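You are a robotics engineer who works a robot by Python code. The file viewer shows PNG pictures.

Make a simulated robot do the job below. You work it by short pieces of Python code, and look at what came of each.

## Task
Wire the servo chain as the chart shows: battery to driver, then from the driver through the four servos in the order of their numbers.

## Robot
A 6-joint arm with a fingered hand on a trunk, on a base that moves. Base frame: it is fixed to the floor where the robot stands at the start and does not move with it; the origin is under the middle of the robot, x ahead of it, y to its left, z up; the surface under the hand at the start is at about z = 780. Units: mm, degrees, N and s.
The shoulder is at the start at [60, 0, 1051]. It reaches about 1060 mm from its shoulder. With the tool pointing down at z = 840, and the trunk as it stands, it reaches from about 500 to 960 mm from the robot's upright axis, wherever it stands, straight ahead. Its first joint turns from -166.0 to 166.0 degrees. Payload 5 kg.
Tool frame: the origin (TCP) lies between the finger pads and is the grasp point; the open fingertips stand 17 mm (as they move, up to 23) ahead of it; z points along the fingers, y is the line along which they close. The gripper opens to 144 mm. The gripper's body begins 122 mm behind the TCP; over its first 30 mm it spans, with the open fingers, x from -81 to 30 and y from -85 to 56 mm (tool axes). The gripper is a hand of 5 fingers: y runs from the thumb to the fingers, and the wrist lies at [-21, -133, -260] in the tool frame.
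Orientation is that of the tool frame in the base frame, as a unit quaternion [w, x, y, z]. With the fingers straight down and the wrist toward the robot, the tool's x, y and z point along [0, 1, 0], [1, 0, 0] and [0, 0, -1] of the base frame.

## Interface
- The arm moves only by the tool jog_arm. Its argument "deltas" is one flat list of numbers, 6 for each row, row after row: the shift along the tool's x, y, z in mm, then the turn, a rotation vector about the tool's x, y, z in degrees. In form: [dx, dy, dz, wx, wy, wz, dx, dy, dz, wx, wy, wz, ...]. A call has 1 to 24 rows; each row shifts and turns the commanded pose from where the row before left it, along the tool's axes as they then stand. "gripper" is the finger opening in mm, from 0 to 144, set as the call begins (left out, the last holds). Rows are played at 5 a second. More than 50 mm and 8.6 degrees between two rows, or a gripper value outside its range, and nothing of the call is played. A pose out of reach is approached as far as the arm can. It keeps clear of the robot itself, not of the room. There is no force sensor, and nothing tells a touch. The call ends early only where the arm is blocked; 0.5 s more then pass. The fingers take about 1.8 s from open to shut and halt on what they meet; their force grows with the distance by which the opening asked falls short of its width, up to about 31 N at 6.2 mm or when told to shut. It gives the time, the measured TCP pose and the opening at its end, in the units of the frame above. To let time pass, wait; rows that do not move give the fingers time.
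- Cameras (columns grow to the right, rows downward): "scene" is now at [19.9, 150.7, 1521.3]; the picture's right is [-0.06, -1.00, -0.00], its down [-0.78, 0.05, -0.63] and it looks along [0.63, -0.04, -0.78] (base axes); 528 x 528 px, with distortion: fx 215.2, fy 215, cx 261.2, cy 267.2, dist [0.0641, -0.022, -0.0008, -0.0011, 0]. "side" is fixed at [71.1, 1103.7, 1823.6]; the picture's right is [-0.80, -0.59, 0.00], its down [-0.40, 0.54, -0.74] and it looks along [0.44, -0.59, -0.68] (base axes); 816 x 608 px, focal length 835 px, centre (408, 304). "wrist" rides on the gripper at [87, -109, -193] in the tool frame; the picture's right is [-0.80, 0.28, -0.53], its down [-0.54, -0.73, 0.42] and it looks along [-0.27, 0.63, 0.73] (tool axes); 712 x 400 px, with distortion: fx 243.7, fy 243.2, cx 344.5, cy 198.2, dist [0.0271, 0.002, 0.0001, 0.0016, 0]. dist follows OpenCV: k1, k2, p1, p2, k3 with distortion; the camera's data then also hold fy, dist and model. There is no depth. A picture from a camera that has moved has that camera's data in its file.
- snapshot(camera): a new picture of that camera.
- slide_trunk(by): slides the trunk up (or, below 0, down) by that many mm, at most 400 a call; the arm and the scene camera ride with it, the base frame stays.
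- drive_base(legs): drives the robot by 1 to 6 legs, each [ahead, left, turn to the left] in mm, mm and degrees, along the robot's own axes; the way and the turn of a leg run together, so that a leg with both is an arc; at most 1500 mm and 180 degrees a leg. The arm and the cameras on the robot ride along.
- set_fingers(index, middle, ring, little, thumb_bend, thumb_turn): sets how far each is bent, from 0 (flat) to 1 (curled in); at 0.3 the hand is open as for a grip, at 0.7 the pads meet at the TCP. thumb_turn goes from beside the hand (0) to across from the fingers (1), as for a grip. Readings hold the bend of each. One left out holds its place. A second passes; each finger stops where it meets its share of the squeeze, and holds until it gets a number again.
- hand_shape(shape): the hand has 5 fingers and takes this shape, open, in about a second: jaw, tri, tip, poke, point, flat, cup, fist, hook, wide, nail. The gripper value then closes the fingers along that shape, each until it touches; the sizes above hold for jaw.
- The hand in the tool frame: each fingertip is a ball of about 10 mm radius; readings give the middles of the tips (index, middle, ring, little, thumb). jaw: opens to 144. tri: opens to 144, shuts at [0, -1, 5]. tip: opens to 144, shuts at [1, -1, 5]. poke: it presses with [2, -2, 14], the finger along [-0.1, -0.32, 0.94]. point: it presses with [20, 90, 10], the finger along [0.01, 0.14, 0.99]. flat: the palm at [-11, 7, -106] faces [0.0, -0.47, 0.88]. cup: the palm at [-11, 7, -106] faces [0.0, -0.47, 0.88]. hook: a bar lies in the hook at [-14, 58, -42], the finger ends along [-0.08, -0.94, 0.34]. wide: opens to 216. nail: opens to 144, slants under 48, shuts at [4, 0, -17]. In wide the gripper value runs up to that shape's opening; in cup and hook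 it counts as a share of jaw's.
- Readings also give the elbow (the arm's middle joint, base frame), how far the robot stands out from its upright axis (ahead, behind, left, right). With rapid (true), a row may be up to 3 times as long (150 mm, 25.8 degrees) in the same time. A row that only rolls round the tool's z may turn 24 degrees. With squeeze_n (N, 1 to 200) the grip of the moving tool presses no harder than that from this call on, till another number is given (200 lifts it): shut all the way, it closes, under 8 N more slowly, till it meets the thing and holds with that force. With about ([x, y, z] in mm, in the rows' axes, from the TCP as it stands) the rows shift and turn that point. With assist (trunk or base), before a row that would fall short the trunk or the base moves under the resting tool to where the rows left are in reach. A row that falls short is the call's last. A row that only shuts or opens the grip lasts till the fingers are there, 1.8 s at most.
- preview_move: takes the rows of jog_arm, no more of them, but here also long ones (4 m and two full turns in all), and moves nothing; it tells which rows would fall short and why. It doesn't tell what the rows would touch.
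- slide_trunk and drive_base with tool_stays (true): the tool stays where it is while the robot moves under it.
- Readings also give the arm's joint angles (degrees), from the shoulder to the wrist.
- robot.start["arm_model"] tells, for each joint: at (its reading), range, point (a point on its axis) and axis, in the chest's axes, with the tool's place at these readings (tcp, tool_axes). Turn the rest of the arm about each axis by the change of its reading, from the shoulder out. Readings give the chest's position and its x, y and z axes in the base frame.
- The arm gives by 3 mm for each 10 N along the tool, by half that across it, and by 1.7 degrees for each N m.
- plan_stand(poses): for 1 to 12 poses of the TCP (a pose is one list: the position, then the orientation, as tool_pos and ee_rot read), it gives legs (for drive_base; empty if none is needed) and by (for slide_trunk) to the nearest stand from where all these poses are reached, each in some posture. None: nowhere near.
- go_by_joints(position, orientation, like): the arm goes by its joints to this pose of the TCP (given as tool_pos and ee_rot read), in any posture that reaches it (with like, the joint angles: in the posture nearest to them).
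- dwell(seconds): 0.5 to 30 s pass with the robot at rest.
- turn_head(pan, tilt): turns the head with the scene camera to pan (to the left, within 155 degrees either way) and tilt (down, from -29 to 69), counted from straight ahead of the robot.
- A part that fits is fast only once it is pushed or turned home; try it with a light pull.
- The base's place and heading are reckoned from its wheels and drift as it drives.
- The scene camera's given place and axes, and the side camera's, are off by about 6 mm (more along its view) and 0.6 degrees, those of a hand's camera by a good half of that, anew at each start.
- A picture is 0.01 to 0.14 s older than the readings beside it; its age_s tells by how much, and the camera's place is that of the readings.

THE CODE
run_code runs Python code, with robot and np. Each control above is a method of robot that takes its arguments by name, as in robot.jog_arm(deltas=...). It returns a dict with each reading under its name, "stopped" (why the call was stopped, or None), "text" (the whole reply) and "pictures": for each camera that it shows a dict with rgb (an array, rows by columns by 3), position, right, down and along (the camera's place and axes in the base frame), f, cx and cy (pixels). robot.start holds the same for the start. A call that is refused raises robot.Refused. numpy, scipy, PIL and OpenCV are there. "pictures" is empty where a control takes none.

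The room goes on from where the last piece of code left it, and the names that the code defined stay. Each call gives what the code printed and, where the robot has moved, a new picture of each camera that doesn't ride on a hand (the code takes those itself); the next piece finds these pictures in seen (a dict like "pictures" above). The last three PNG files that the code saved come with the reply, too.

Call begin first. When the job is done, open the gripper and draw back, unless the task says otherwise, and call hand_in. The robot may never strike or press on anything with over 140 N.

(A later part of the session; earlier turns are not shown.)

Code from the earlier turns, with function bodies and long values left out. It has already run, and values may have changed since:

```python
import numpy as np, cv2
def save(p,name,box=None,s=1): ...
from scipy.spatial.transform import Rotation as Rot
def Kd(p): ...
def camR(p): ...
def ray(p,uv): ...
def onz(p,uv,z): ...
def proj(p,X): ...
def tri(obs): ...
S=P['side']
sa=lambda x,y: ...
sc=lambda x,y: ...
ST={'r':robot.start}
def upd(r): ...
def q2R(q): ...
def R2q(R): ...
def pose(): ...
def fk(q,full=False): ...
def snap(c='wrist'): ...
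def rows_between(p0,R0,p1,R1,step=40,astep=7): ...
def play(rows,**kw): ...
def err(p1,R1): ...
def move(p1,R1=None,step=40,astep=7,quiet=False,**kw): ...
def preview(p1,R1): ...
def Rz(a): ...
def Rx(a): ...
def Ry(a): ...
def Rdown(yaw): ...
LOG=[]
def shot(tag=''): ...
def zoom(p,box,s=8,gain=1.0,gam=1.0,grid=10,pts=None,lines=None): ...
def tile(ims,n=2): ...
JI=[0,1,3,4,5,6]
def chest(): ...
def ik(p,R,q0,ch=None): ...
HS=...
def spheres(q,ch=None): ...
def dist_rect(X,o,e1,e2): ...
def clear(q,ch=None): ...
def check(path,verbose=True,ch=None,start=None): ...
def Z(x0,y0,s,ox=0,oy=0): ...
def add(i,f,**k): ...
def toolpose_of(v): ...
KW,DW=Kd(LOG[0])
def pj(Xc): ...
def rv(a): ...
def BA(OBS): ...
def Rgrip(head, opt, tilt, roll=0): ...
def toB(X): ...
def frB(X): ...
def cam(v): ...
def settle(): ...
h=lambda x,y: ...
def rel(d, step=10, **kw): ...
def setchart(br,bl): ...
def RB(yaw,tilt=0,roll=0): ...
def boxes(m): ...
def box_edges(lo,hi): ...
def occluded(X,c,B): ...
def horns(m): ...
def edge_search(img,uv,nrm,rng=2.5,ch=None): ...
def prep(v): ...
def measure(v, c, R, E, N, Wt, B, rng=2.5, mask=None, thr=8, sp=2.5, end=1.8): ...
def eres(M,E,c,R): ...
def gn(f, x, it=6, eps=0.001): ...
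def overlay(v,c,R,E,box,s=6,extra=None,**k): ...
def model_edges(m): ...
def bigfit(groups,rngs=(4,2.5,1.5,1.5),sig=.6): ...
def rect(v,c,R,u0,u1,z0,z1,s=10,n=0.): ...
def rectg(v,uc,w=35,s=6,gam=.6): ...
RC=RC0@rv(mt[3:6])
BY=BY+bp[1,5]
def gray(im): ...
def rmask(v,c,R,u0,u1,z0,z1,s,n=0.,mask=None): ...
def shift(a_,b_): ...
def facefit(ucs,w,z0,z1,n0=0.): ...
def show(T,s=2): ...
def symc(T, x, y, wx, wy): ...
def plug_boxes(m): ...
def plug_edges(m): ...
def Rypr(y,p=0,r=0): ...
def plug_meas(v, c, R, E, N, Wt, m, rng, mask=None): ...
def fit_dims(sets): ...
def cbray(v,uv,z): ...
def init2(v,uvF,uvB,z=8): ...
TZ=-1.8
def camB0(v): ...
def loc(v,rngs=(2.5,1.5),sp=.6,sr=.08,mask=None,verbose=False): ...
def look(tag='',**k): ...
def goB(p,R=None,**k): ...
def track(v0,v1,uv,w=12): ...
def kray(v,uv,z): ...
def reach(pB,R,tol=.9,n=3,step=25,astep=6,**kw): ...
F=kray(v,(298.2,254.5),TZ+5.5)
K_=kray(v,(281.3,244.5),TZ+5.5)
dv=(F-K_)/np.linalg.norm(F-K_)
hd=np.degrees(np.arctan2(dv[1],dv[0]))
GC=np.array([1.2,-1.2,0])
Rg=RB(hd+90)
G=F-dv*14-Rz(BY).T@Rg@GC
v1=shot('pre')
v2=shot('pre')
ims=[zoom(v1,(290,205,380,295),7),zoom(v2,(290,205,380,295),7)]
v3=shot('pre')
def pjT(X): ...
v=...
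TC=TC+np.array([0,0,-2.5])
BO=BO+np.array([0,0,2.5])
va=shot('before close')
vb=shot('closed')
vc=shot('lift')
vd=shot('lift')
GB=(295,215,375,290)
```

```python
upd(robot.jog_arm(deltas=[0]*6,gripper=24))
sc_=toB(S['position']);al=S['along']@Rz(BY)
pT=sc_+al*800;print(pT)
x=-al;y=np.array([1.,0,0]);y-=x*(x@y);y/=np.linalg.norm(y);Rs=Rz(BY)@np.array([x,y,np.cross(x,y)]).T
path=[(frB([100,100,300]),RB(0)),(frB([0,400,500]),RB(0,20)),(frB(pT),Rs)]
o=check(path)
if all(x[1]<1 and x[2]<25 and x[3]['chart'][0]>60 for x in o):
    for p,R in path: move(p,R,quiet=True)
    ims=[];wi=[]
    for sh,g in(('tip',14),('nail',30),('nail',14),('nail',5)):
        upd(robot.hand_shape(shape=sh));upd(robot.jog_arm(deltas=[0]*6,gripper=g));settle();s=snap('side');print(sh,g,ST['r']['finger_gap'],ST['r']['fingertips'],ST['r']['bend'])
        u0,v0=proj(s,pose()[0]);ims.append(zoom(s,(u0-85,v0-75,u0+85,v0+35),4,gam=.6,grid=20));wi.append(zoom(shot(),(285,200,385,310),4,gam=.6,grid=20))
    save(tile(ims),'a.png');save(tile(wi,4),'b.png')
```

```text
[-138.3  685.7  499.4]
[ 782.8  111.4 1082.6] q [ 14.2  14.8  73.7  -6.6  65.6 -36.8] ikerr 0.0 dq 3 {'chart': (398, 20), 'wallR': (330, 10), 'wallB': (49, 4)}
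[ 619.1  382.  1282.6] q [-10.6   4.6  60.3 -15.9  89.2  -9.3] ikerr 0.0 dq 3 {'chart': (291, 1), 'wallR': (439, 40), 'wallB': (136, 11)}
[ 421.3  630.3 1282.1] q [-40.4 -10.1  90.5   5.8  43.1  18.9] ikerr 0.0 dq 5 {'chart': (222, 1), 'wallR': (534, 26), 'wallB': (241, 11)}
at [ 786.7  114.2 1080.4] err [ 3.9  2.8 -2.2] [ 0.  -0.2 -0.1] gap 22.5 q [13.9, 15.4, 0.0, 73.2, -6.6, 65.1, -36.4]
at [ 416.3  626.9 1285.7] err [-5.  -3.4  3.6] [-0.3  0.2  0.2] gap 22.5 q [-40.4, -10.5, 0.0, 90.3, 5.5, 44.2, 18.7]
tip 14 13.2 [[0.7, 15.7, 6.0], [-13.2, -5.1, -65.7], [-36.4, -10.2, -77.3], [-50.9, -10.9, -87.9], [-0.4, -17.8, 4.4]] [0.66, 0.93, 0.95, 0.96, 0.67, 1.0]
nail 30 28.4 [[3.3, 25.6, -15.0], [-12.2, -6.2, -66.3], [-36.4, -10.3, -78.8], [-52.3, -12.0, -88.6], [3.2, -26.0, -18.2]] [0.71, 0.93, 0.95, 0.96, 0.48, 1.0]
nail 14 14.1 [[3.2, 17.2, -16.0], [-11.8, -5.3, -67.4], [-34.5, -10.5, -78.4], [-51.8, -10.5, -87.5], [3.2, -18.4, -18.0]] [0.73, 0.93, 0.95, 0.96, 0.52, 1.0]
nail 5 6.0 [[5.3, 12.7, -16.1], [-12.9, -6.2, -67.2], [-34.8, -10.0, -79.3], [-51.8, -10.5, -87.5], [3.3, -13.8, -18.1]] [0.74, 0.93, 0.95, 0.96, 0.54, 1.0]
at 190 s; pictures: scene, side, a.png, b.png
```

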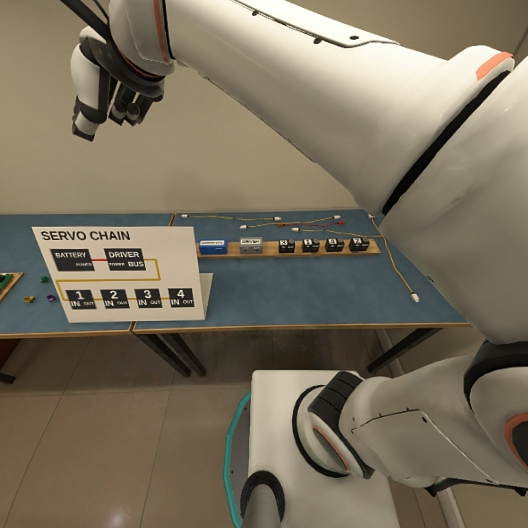

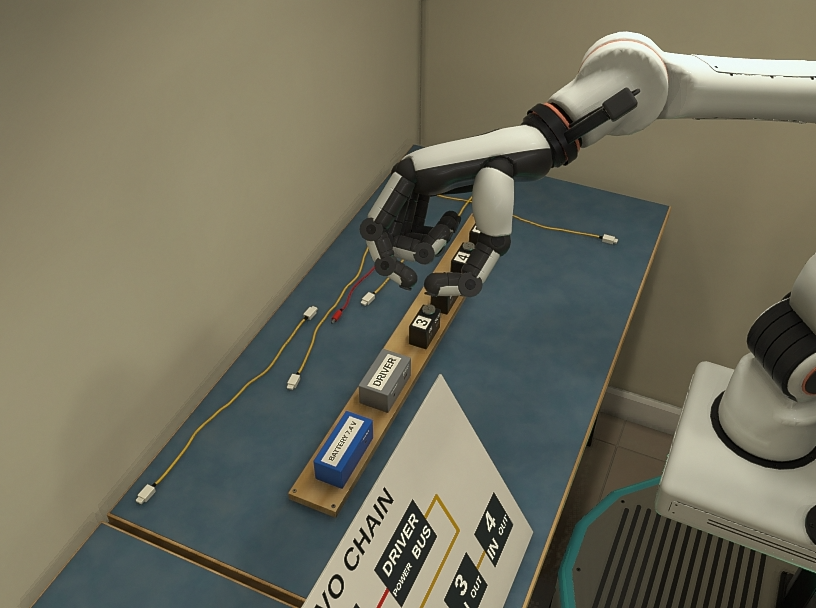

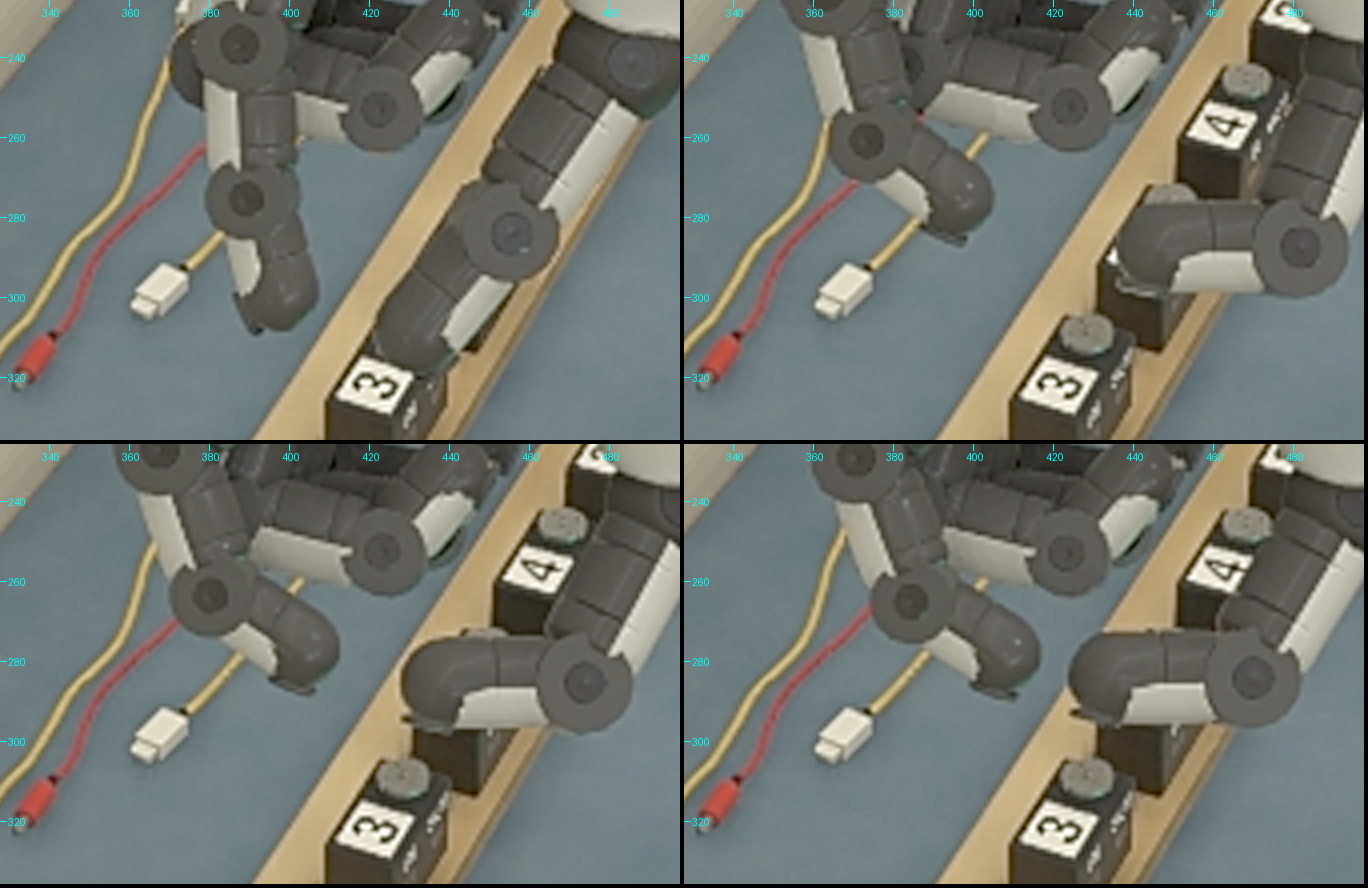

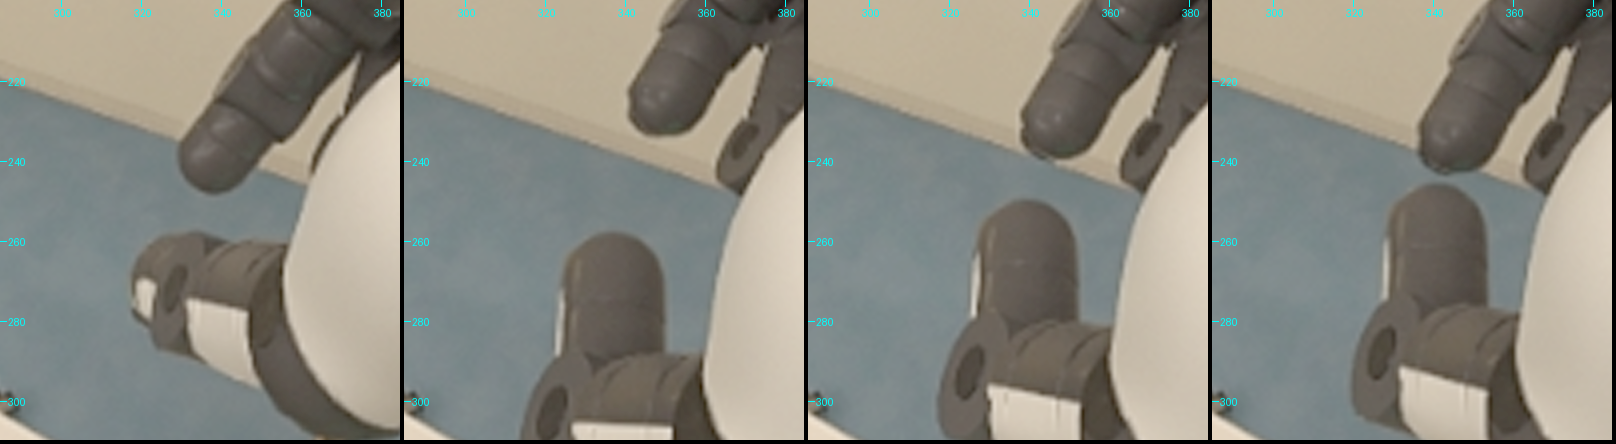

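```python
TC=TC-np.array([0,0,-2.5]);BO=BO-np.array([0,0,2.5])
def toolrect(s,x,off=(0,0),sc=7):
    p,R=pose();Y,Zz=np.meshgrid(np.arange(70,-80,-1/sc),np.arange(-70,20,1/sc));X=np.stack([Y*0+x,Y+off[0],Zz+off[1]],-1)@R.T+p
    c=(X-s['position'])@camR(s);u=(s['f']*c[...,0]/c[...,2]+s['cx']).astype(np.float32);v=(s['f']*c[...,1]/c[...,2]+s['cy']).astype(np.float32)
    im=(255*(cv2.remap(s['rgb'],u,v,cv2.INTER_CUBIC)/255.)**.6).astype(np.uint8).copy()
    for y in range(-80,71,10): im[::6,min(int((70-y)*sc),im.shape[1]-1)]=(0,255,0) if y else (255,0,0)
    for z in range(-70,20,10): im[int((z+70)*sc),::6]=(0,255,0) if z else (255,0,0)
    return im
upd(robot.jog_arm(deltas=[0]*6,gripper=14));settle();s1=snap('side');print(ST['r']['fingertips'])
r=upd(robot.set_fingers(middle=1,ring=1,little=1));settle();s2=snap('side');print(ST['r']['fingertips'],ST['r']['bend'])
save(tile([toolrect(s1,3),toolrect(s2,3)],1),'a.png')
```

```text
[[4.2, 16.5, -16.2], [-12.0, -5.7, -66.4], [-34.8, -10.0, -79.3], [-51.8, -10.5, -87.5], [3.3, -17.3, -18.0]]
[[4.2, 16.5, -16.2], [-13.6, -9.8, -81.8], [-35.4, -14.1, -87.3], [-50.8, -13.5, -94.8], [3.3, -17.3, -18.0]] [0.73, 1.0, 1.0, 1.0, 0.51, 1.0]
at 193 s; pictures: scene, side, a.png
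```

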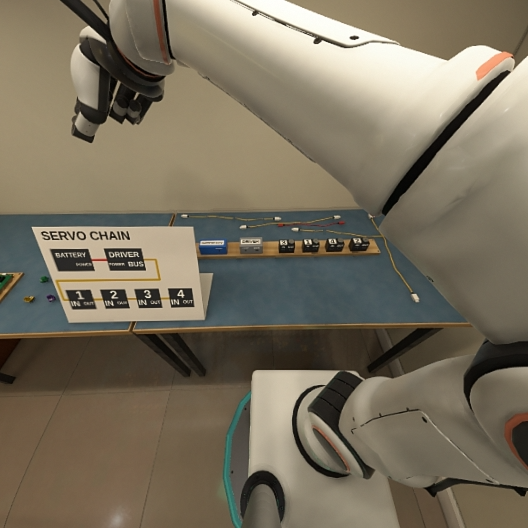

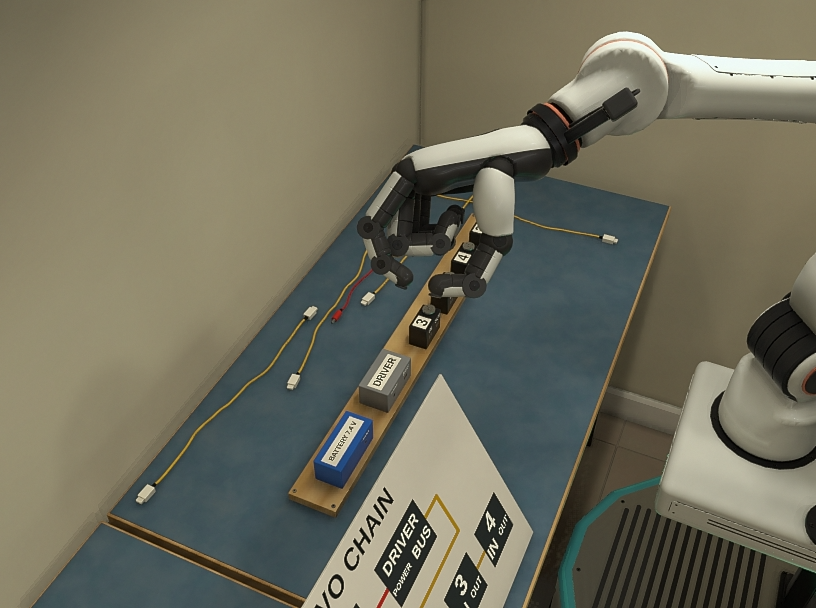

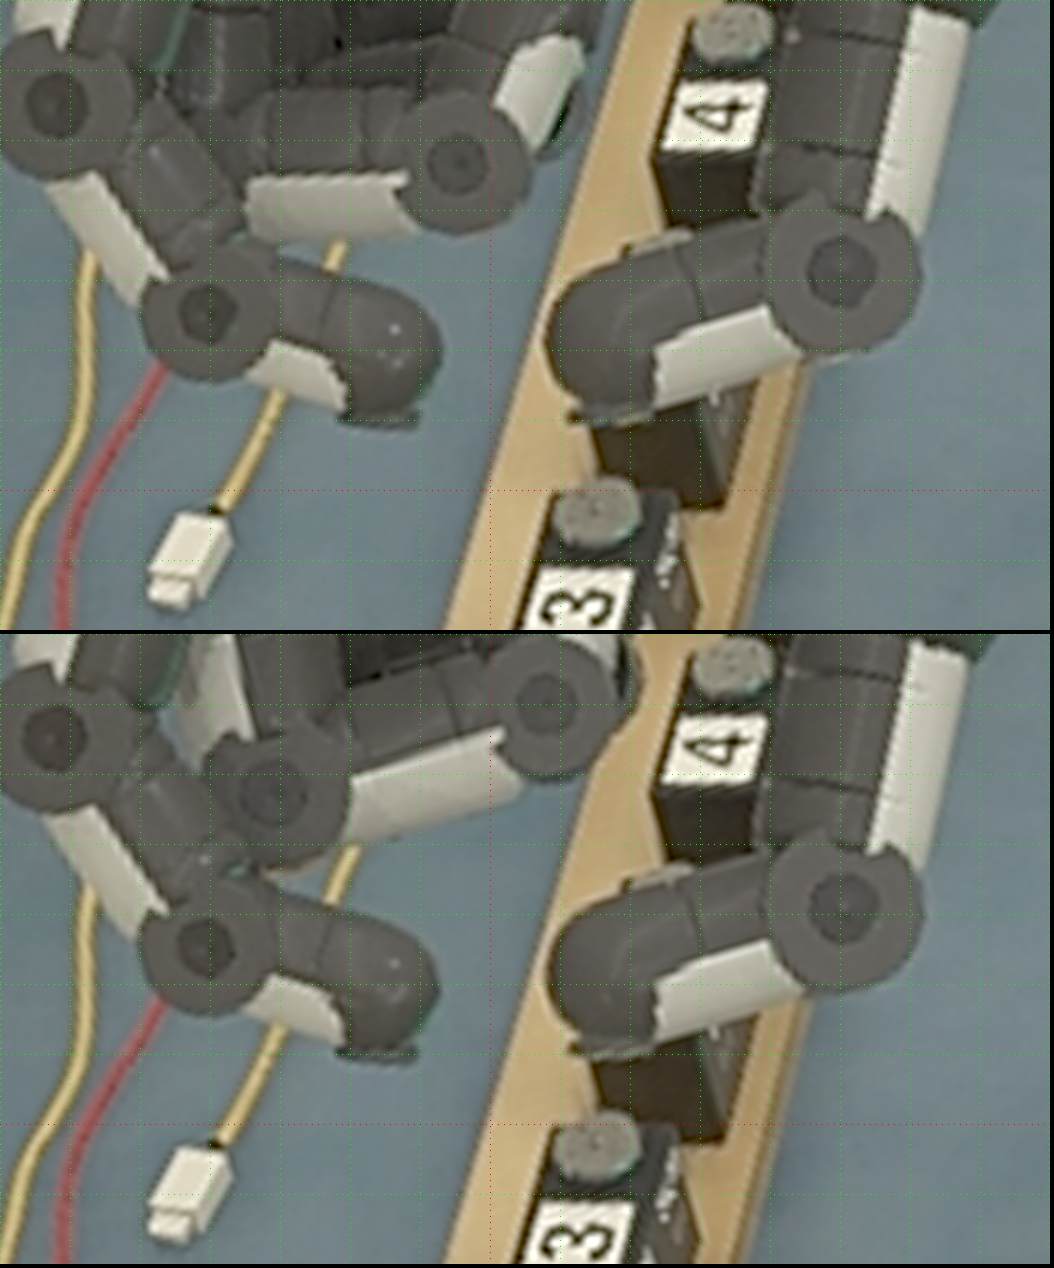

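```python
CMD=list(pose())
def play(rows,**kw):
    r=None
    for i in range(0,len(rows),24):
        ch=rows[i:i+24];r=upd(robot.jog_arm(deltas=[float(x) for row in ch for x in row],**kw))
        for row in ch: CMD[0]=CMD[0]+CMD[1]@np.array(row[:3]);CMD[1]=CMD[1]@rv(row[3:])
        if r.get('stopped'):
            CMD[0],CMD[1]=pose();raise RuntimeError('stopped: '+str(r['stopped']))
        kw={k:v for k,v in kw.items() if k!='gripper'}
    return r
def sync(): CMD[0],CMD[1]=pose()
def lag(): return (pose()[0]-CMD[0])@Rz(BY)
def cmdB(pB,R=None,step=30,astep=6,**kw):
    return play(rows_between(CMD[0],CMD[1],frB(pB),CMD[1] if R is None else R,step,astep),**kw)
def relB(d,step=10,**kw): return cmdB(toB(CMD[0])+np.array(d,float),None,step,**kw)
def pB(): return toB(pose()[0])
def travel(path,step=30,astep=6,minchart=25,**kw):
    o=check([(frB(p),R) for p,R in path],verbose=False)
    bad=[(i,round(x[1],1),round(x[2]),x[3]) for i,x in enumerate(o) if x[1]>1 or x[2]>25 or x[3].get('chart',(99,))[0]<minchart or x[3]['wallB'][0]<5 or x[3]['wallR'][0]<20]
    if bad: print([np.round(x[0][JI]).tolist() for x in o]);raise RuntimeError('path: '+str(bad))
    rows=[];p,R=CMD
    for p1,R1 in path: rows+=rows_between(p,R,frB(p1),R1,step,astep);p,R=frB(p1),R1
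    play(rows,**kw);settle();print('at',pB(),'lag',lag(),'q',np.array(ST['r']['joint angles'])[JI])
def grip(g,sq=None):
    kw=dict(gripper=g)
    if sq:kw['squeeze_n']=sq
    play([[0]*6],**kw);settle();return ST['r']['finger_gap']
HS[:]=[((4,22,-16),11),((3,-23,-18),12),((6,45,-22),11),((10,62,-52),13),((10,45,-90),18),((3,-55,-28),13),((0,-58,-55),16),((0,-55,-85),26)]+HS[8:]
PN=np.array([3.7,-.5,-6.])
def RBt(R): return Rz(BY).T@R
def tcp_for(pt,R,at=PN): return np.array(pt,float)-RBt(R)@at
upd(robot.hand_shape(shape='nail'));print(grip(24))
Rg=RB(0,-10)
travel([([0,400,450],RB(0,20)),([100,100,250],RB(0)),(tcp_for([187,0,40],Rg),Rg)])
v=shot('red');save(zoom(v,(260,200,380,300),8,gam=.7),'a.png')
```

```text
23.2
at [191.8  -3.8  33.7] lag [ 4.3  0.9 -1.1] q [ 16.9  39.3  75.5  -0.7  31.6 -35. ]
at 205 s; pictures: scene, side, a.png
```

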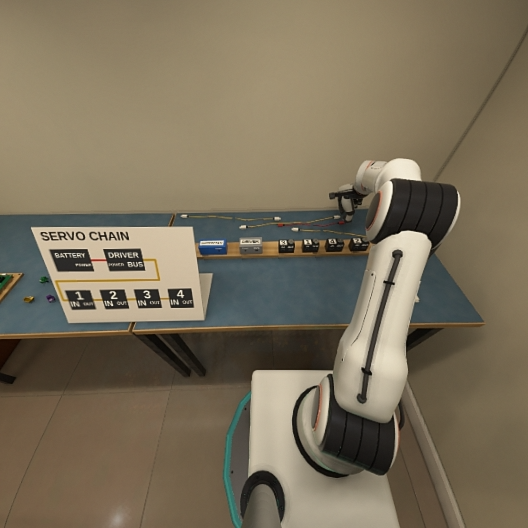

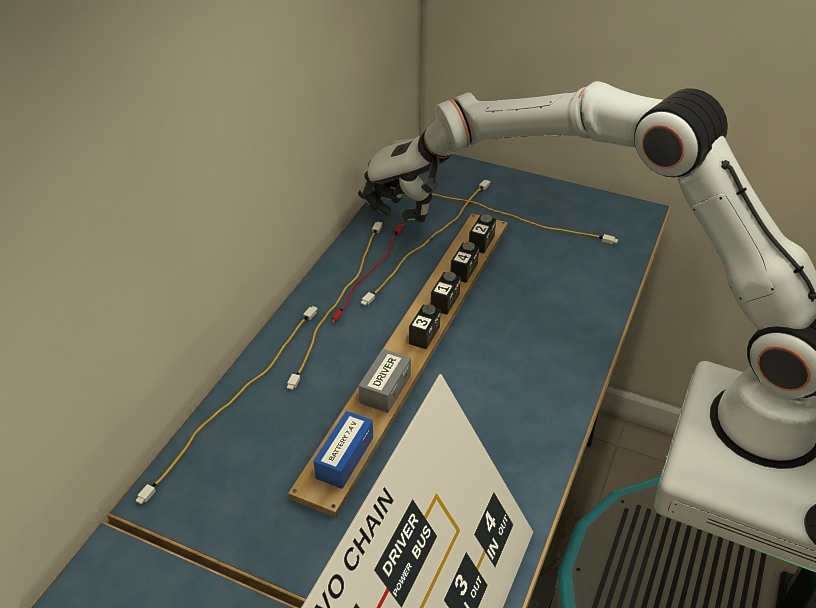

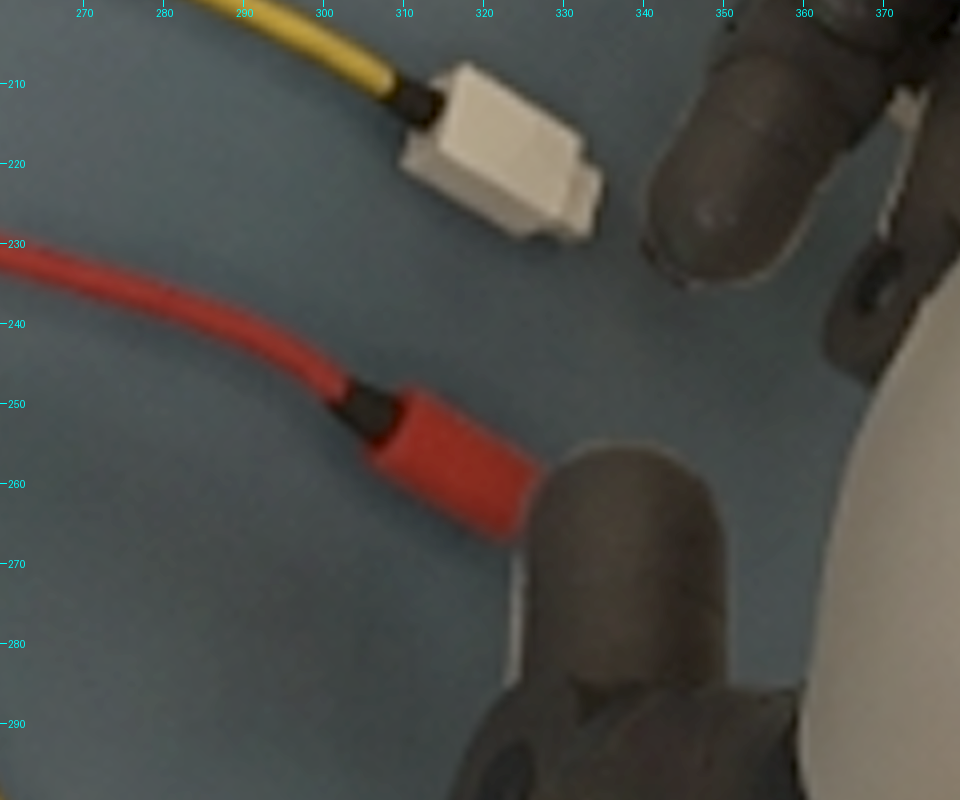

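```python
def fine(pt,R,tol=.8,n=3,at=PN,step=8):
    # bring tool point 'at' to pt (board frame), correcting the command by the measured error (free air only)
    tgt=tcp_for(pt,R,at)
    for i in range(n+1):
        p,Rm=pose();e=toB(p)-tgt;a_=Rot.from_matrix(Rm@R.T).as_rotvec();ep=toB(p+Rm@at)-np.array(pt,float)
        if (np.linalg.norm(ep)<tol and np.degrees(np.linalg.norm(a_))<.7) or i==n:break
        k=1. if np.linalg.norm(e)>2.5 else .7
        cmdB(toB(CMD[0])-k*e,Rot.from_rotvec(-k*a_).as_matrix()@CMD[1],step=step);settle()
    return ep
def nailz(): p,R=pose();return toB(p+R@PN)
print(kray(v,(308.5,253),TZ+5.5),kray(v,(324.5,263.5),TZ+5.5))
print(fine([187,2,TZ+14],Rg));sync()
relB([0,0,-10],step=4);settle();print(nailz());va=shot()
print(grip(0,5));vb=shot()
relB([-26,0,0],step=5);settle();vc=shot();print(nailz())
print(grip(24));vd=shot()
GB=(295,215,375,290)
save(tile([zoom(v,GB,8,gam=.7) for v in(va,vb,vc,vd)]),'a.png')
```

```text
[188.    9.7   3.7] [188.6 -12.2   3.7]
[-0.7 -0.6 -0.8]
[187.4   2.8   4.4]
3.3
[159.1   2.3   2.1]
25.5
at 217 s; pictures: scene, side, a.png
```

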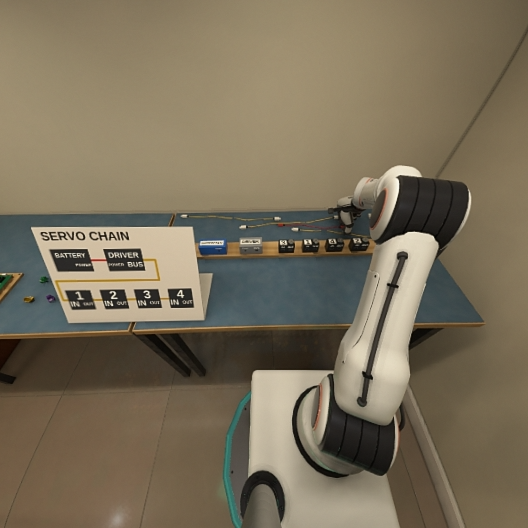

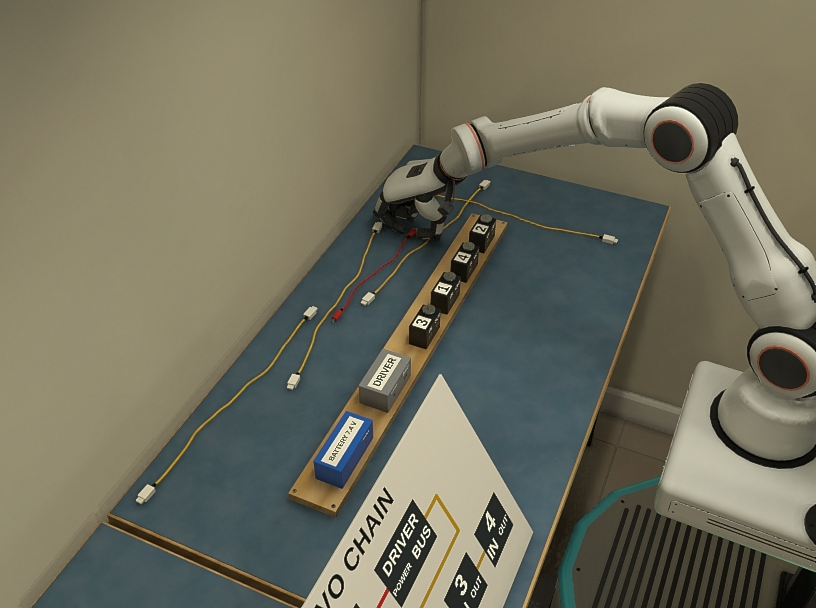

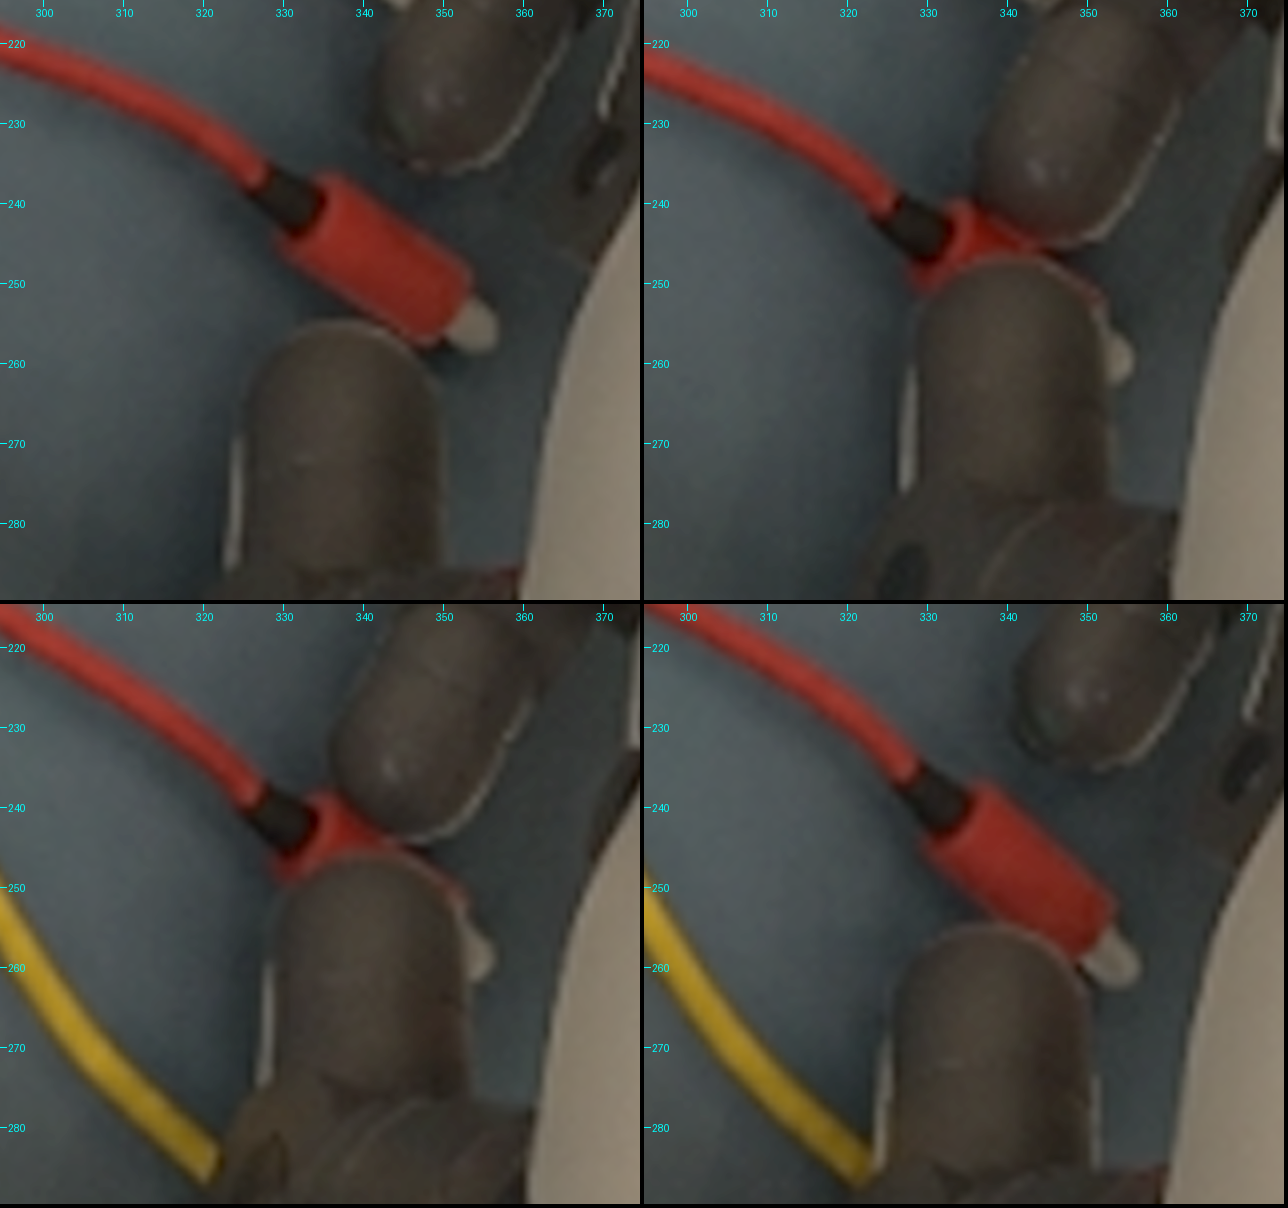

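```python
f=Z(295,215,8,644,604)
F=kray(vd,f(1092,932),TZ+5.5);K_=kray(vd,f(953,815),TZ+5.5);dv=(F-K_)/np.linalg.norm(F-K_);hd=np.degrees(np.arctan2(dv[1],dv[0]));print(F,K_,np.linalg.norm(F-K_),hd)
Rg=RB(hd+90,-10);G=(F+K_)/2-dv*3.5
print(fine([G[0],G[1],TZ+5],Rg));sync()
for i in range(4):
    relB([0,0,-2],step=2);settle();print(nailz(),lag())
va=shot()
```

```text
[159.5 -13.    3.7] [160.7  11.1   3.7] 24.064145843389515 -92.67529934761497
[ 0.5  0.4 -0.4]
[161.8   3.2   2. ] [1.1 0.3 1.2]
[162.    2.6   1.3] [ 1.2 -0.4  2.5]
[162.    2.5   1.1] [ 1.2 -0.5  4.2]
[161.8   1.1   0.5] [ 1.1 -1.9  5.7]
at 224 s; pictures: scene, side
```

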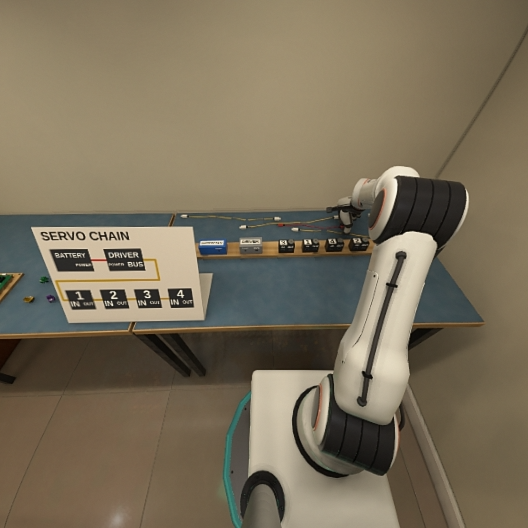

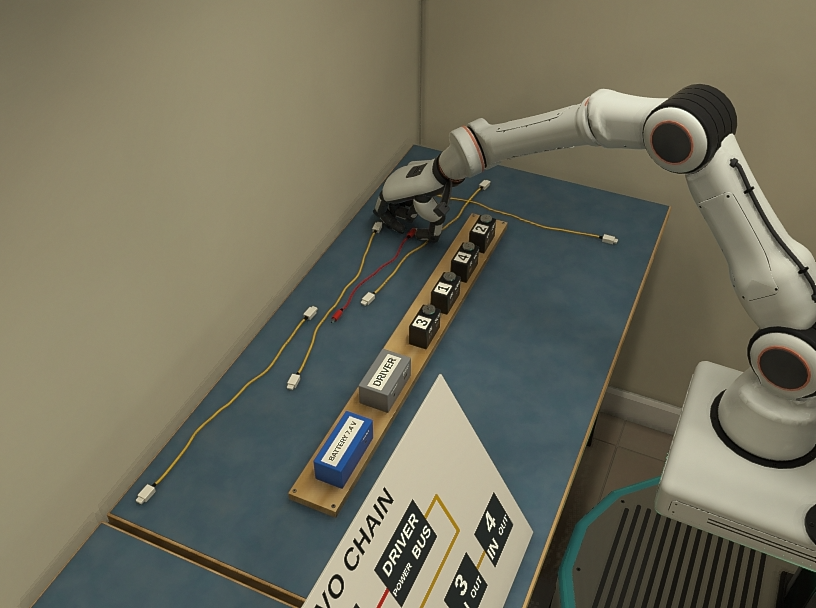

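```python
relB([0,0,3],step=3);settle();print(nailz(),lag())
print(grip(0,12),ST['r']['fingertips']);vb=shot()
relB([0,0,24],step=8);settle();vc=shot();print(ST['r']['finger_gap'],nailz())
relB([0,0,50],step=10);settle();vd=shot();print(ST['r']['finger_gap'],nailz())
save(tile([zoom(v,GB,8,gam=.7) for v in(va,vb,vc,vd)]),'a.png')
```

```text
[161.4   1.4   1.4] [ 0.7 -1.6  3.6]
5.5 [[5.9, 12.0, -16.0], [-12.2, -4.0, -77.8], [-36.0, -6.9, -87.3], [-52.1, -9.3, -95.7], [3.4, -14.4, -17.4]]
4.8 [161.1   2.8  23. ]
4.8 [159.    3.2  72.9]
at 231 s; pictures: scene, side, a.png
```

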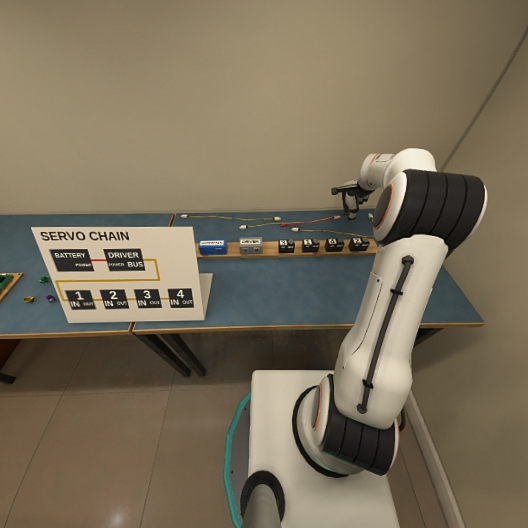

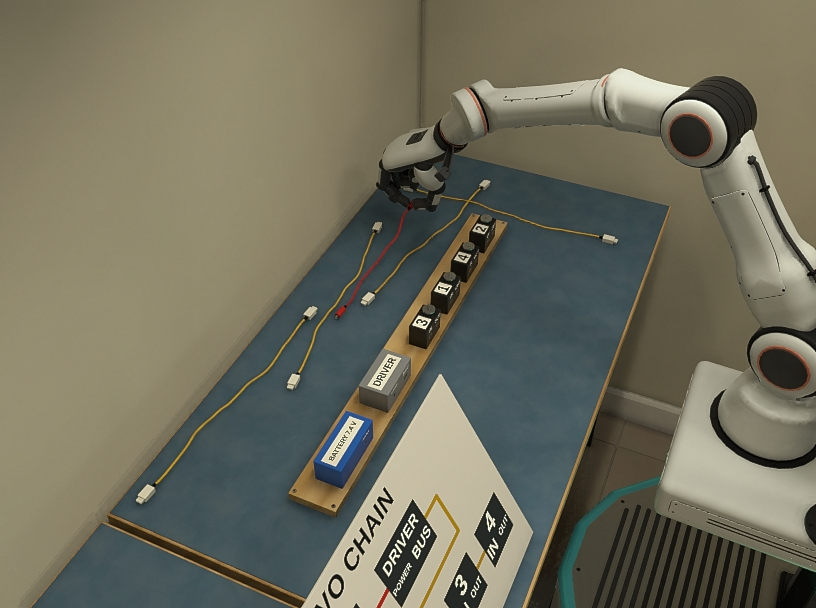

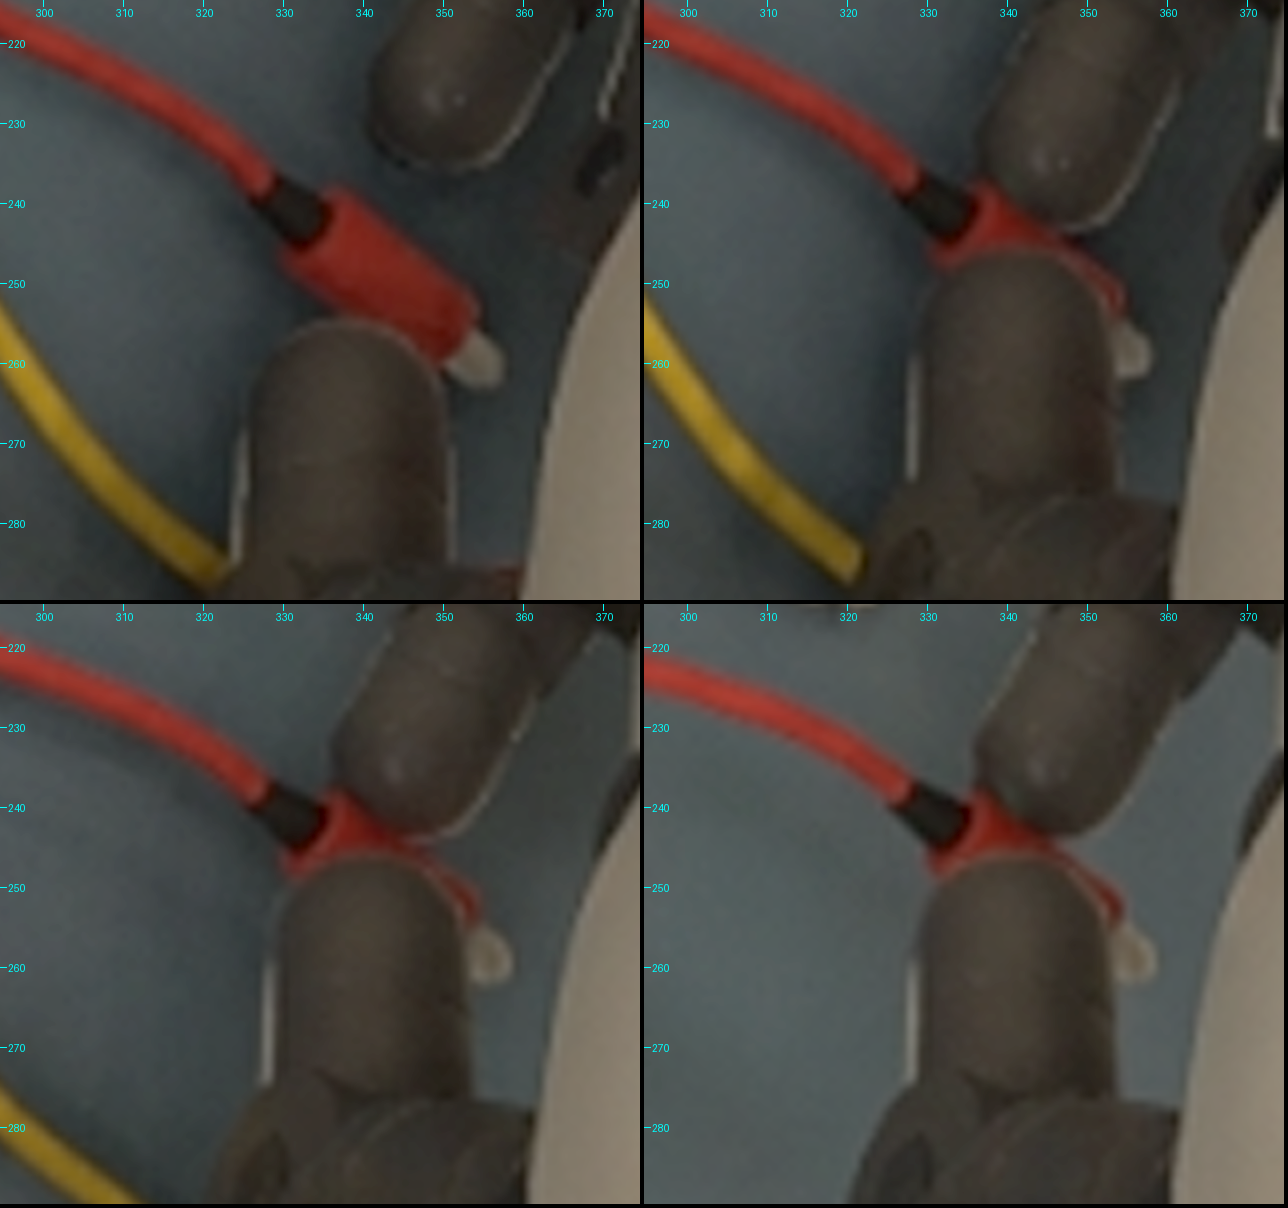

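```python
RP=dict(L=22.,D=11.,l=9.,d=5.5,b=7.)
def cyl_sil(x0,x1,r0,r1,c,n=40):
    # silhouette points (plug frame) of a cone frustum along x seen from c, as a closed hull-ordered list
    a_=np.linspace(0,2*np.pi,n,endpoint=False)
    return np.r_[np.c_[a_*0+x0,r0*np.cos(a_),r0*np.sin(a_)],np.c_[a_*0+x1,r1*np.cos(a_),r1*np.sin(a_)]]
def red_lines(c,R,m=None):
    m=m or RP;L=[]
    for x0,x1,r0,r1 in((-m['L'],0,m['D']/2,m['D']/2),(0,m['l'],m['d']/2,m['d']/2),(-m['L']-m['b'],-m['L'],2.3,3.3)):
        uv=pj((cyl_sil(x0,x1,r0,r1,c)-c)@R).astype(np.float32);hh=cv2.convexHull(uv)[:,0];L.append(np.r_[hh,hh[:1]])
    return L
def inframe(c,R,y):
    Rp=Rypr(*y[3:]);return Rp.T@(c-y[:3]),Rp.T@R
def red_ov(v,c,R,y,w=24,s=12,cen=-6):
    c,R=inframe(c,R,np.array(y,float));u0,v0=pj((np.array([cen,0,0])-c)@R);return zoom(v,(u0-w,v0-w,u0+w,v0+w),s,gam=.7,lines=red_lines(c,R))
def red_fit(v,c,R,y,sig,mask=None,rngs=(2.5,1.5,1.2),m=None,parts=(0,1,2),ret=False):
    m=m or RP;y0=np.array(y,float);y=y0.copy();sig=np.array(sig,float)
    G_=[(-m['L'],0,m['D']/2,m['D']/2),(0,m['l'],m['d']/2,m['d']/2),(-m['L']-m['b'],-m['L'],2.3,3.3)]
    for rng in rngs:
        cp_,Rp_=inframe(c,R,y);H_=[];PX=[]
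        for g in G_:
            X=cyl_sil(*g,cp_);uv=pj((X-cp_)@Rp_).astype(np.float32);i=cv2.convexHull(uv,returnPoints=False)[:,0];H_.append(uv[i]);PX.append(X[i])
        Xs=[];Ns=[]
        for k in parts:
            uv=H_[k];X=PX[k];L=np.r_[0,np.cumsum(np.linalg.norm(np.roll(uv,-1,0)-uv,axis=1))]
            for s_ in np.arange(0,L[-1],.9):
                j=np.searchsorted(L,s_,'right')-1;t=(s_-L[j])/(L[j+1]-L[j]);j2=(j+1)%len(uv);q=uv[j]*(1-t)+uv[j2]*t;P_=X[j]*(1-t)+X[j2]*t
                if any(cv2.pointPolygonTest(H_[o],(float(q[0]),float(q[1])),True)>-1 for o in range(3) if o!=k):continue
                if mask is not None and mask[int(round(q[1])),int(round(q[0]))]:continue
                tg=uv[j2]-uv[j];tg/=np.linalg.norm(tg);Xs.append(P_);Ns.append([-tg[1],tg[0]])
        Xs=np.array(Xs);Ns=np.array(Ns);uv=pj((Xs-cp_)@Rp_);off,g=edge_search(prep(v),uv,Ns,rng);ok=g>7;tgt=(uv+Ns*off[:,None])[ok];Xs=Xs[ok];Ns=Ns[ok]
        def f(y):
            cp_,Rp_=inframe(c,R,y);r=((pj((Xs-cp_)@Rp_)-tgt)*Ns).sum(1)/.35
            return np.r_[(y-y0)/sig,r],np.r_[np.zeros(6,bool),np.ones(len(r),bool)]
        y,cov=gn(f,y)
    if ret:return y,Xs,f(y)[0][6:]*.35
    return y
c,R=camB0(va);ya=red_fit(va,c,R,[F[0],F[1]+2,3.7,hd,0,0],[3,3,.05,8,.5,.01]);print(ya)
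c2,R2=camB0(v3);c2=c2;yb=red_fit(v3,c2,R2,[188,-12,3.7,-90,0,0],[3,3,.05,8,.5,.01]);print(yb)
c3,R3=camB0(LOG[38]);yc=red_fit(LOG[38],c3,R3,[188,-12,3.7,-90,0,0],[3,3,.05,8,.5,.01]);print(yc)
save(tile([red_ov(va,c,R,ya),red_ov(v3,c2,R2,yb),red_ov(LOG[38],c3,R3,yc),red_ov(vb,*camB0(vb),ya)]),'a.png')
```

```text
[159.3 -11.5   3.7 -94.    0.8   0. ]
[190.2 -10.7   3.7 -89.    0.1  -0. ]
[187.1 -10.8   3.7 -89.5  -0.   -0. ]
at 231 s; pictures: a.png
```

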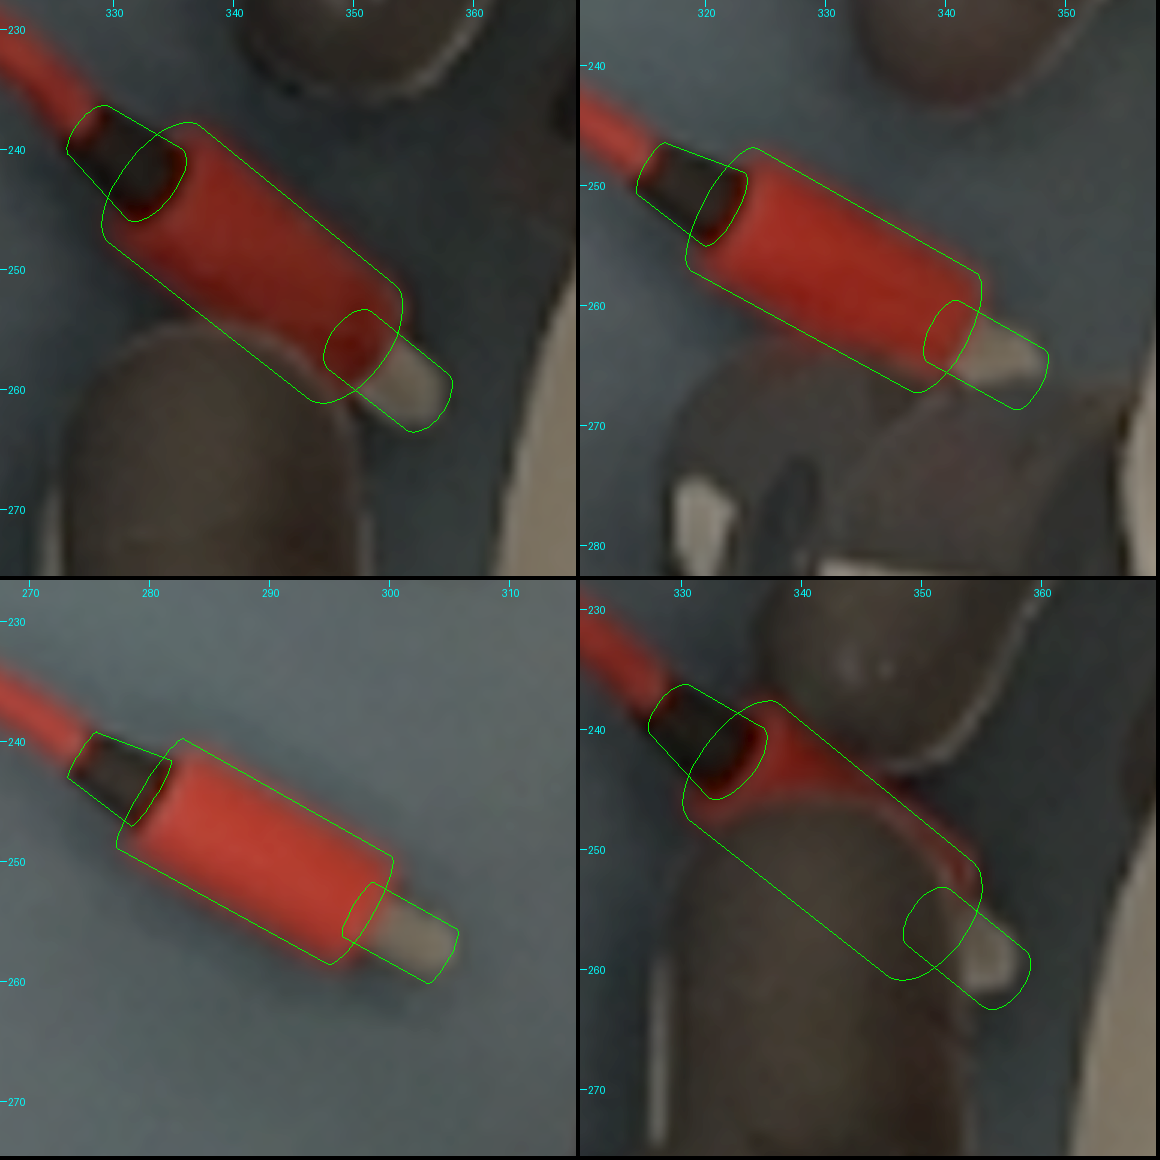

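```python
RP=dict(L=20.5,D=11.,l=8.8,d=5.5,b=6.5)
def fmask(th,ix,mg=1.):
    m=np.zeros((400,712),np.uint8);S_=16
    def cap(a_,b_,r): cv2.line(m,tuple(np.round(np.array(a_)*S_).astype(int)),tuple(np.round(np.array(b_)*S_).astype(int)),1,int(round(2*r)),cv2.LINE_8,4)
    cap(th,(th[0]+.5,th[1]+35),11.8+mg);cap(ix,(ix[0]+12,ix[1]-24),9.8+mg)
    cv2.fillPoly(m,[np.array([(712,245),(690,246),(600,197),(430,128),(410,133),(380,150),(355,180),(345,215),(371,226),(366,232),(366,246),(361,260),(359,277),(325,273),(315,290),(320,325),(360,345),(385,345),(464,284),(500,350),(548,400),(712,400)])],1)
    return m
mk=fmask((340.5,257.3),(345.7,233.5))
ya=red_fit(va,*camB0(va),ya,[3,3,.05,8,.5,.01]);yb=red_fit(vb,*camB0(vb),ya,[3,3,.3,8,2,.01],mask=mk);print(ya,yb)
def to_tool(v,y,cb=None):
    c,R=cb or camB0(v);Rt=R@RC.T;pt=c-Rt@TC;return Rt.T@(y[:3]-pt),Rt.T@Rypr(*y[3:])
Fh,Rh=to_tool(vb,yb);print(Fh,np.round(Rh,2).tolist())
def inhand_red(v,Fh,Rh,mask,sr=(5,3),sd=.3):
    # refit in a frame that is the old plug pose; depth along the view ray is held
    c=Rh.T@(TC-Fh);R=Rh.T@RC;ry=-c/np.linalg.norm(c);y=red_fit(v,c,R,np.zeros(6),[2,2,sd,sr[0],sr[1],.01],mask=mask)
    return Fh+Rh@y[:3],Rh@Rypr(*y[3:]),y
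Fh2,Rh2,y=inhand_red(vd,Fh,Rh,mk);print(y)
def red_ovh(v,F,R_,**k): return red_ov(v,R_.T@(TC-F),R_.T@RC,np.zeros(6),**k)
save(tile([red_ovh(vb,Fh,Rh),red_ovh(vd,Fh2,Rh2)]),'a.png')
Rg=RB(0,-10)
travel([([150,120,200],RB(0,-10)),([150,230,370],RB(10,-10))],step=20)
```

```text
[159.3 -10.5   3.7 -94.8   0.4   0. ] [159.9  -9.9   3.8 -94.2  -1.3   0. ]
[-9.  -1.  -7.8] [[-0.99, -0.02, -0.15], [-0.02, 1.0, 0.0], [0.15, 0.01, -0.99]]
[ 0.4 -0.3  0.1 -1.2 -5.1  0. ]
at [150.  230.5 371.2] lag [0.  0.5 1.2] q [ -2.2  24.3  50.7 -25.2  79.4 -34.7]
at 237 s; pictures: scene, side, a.png
```

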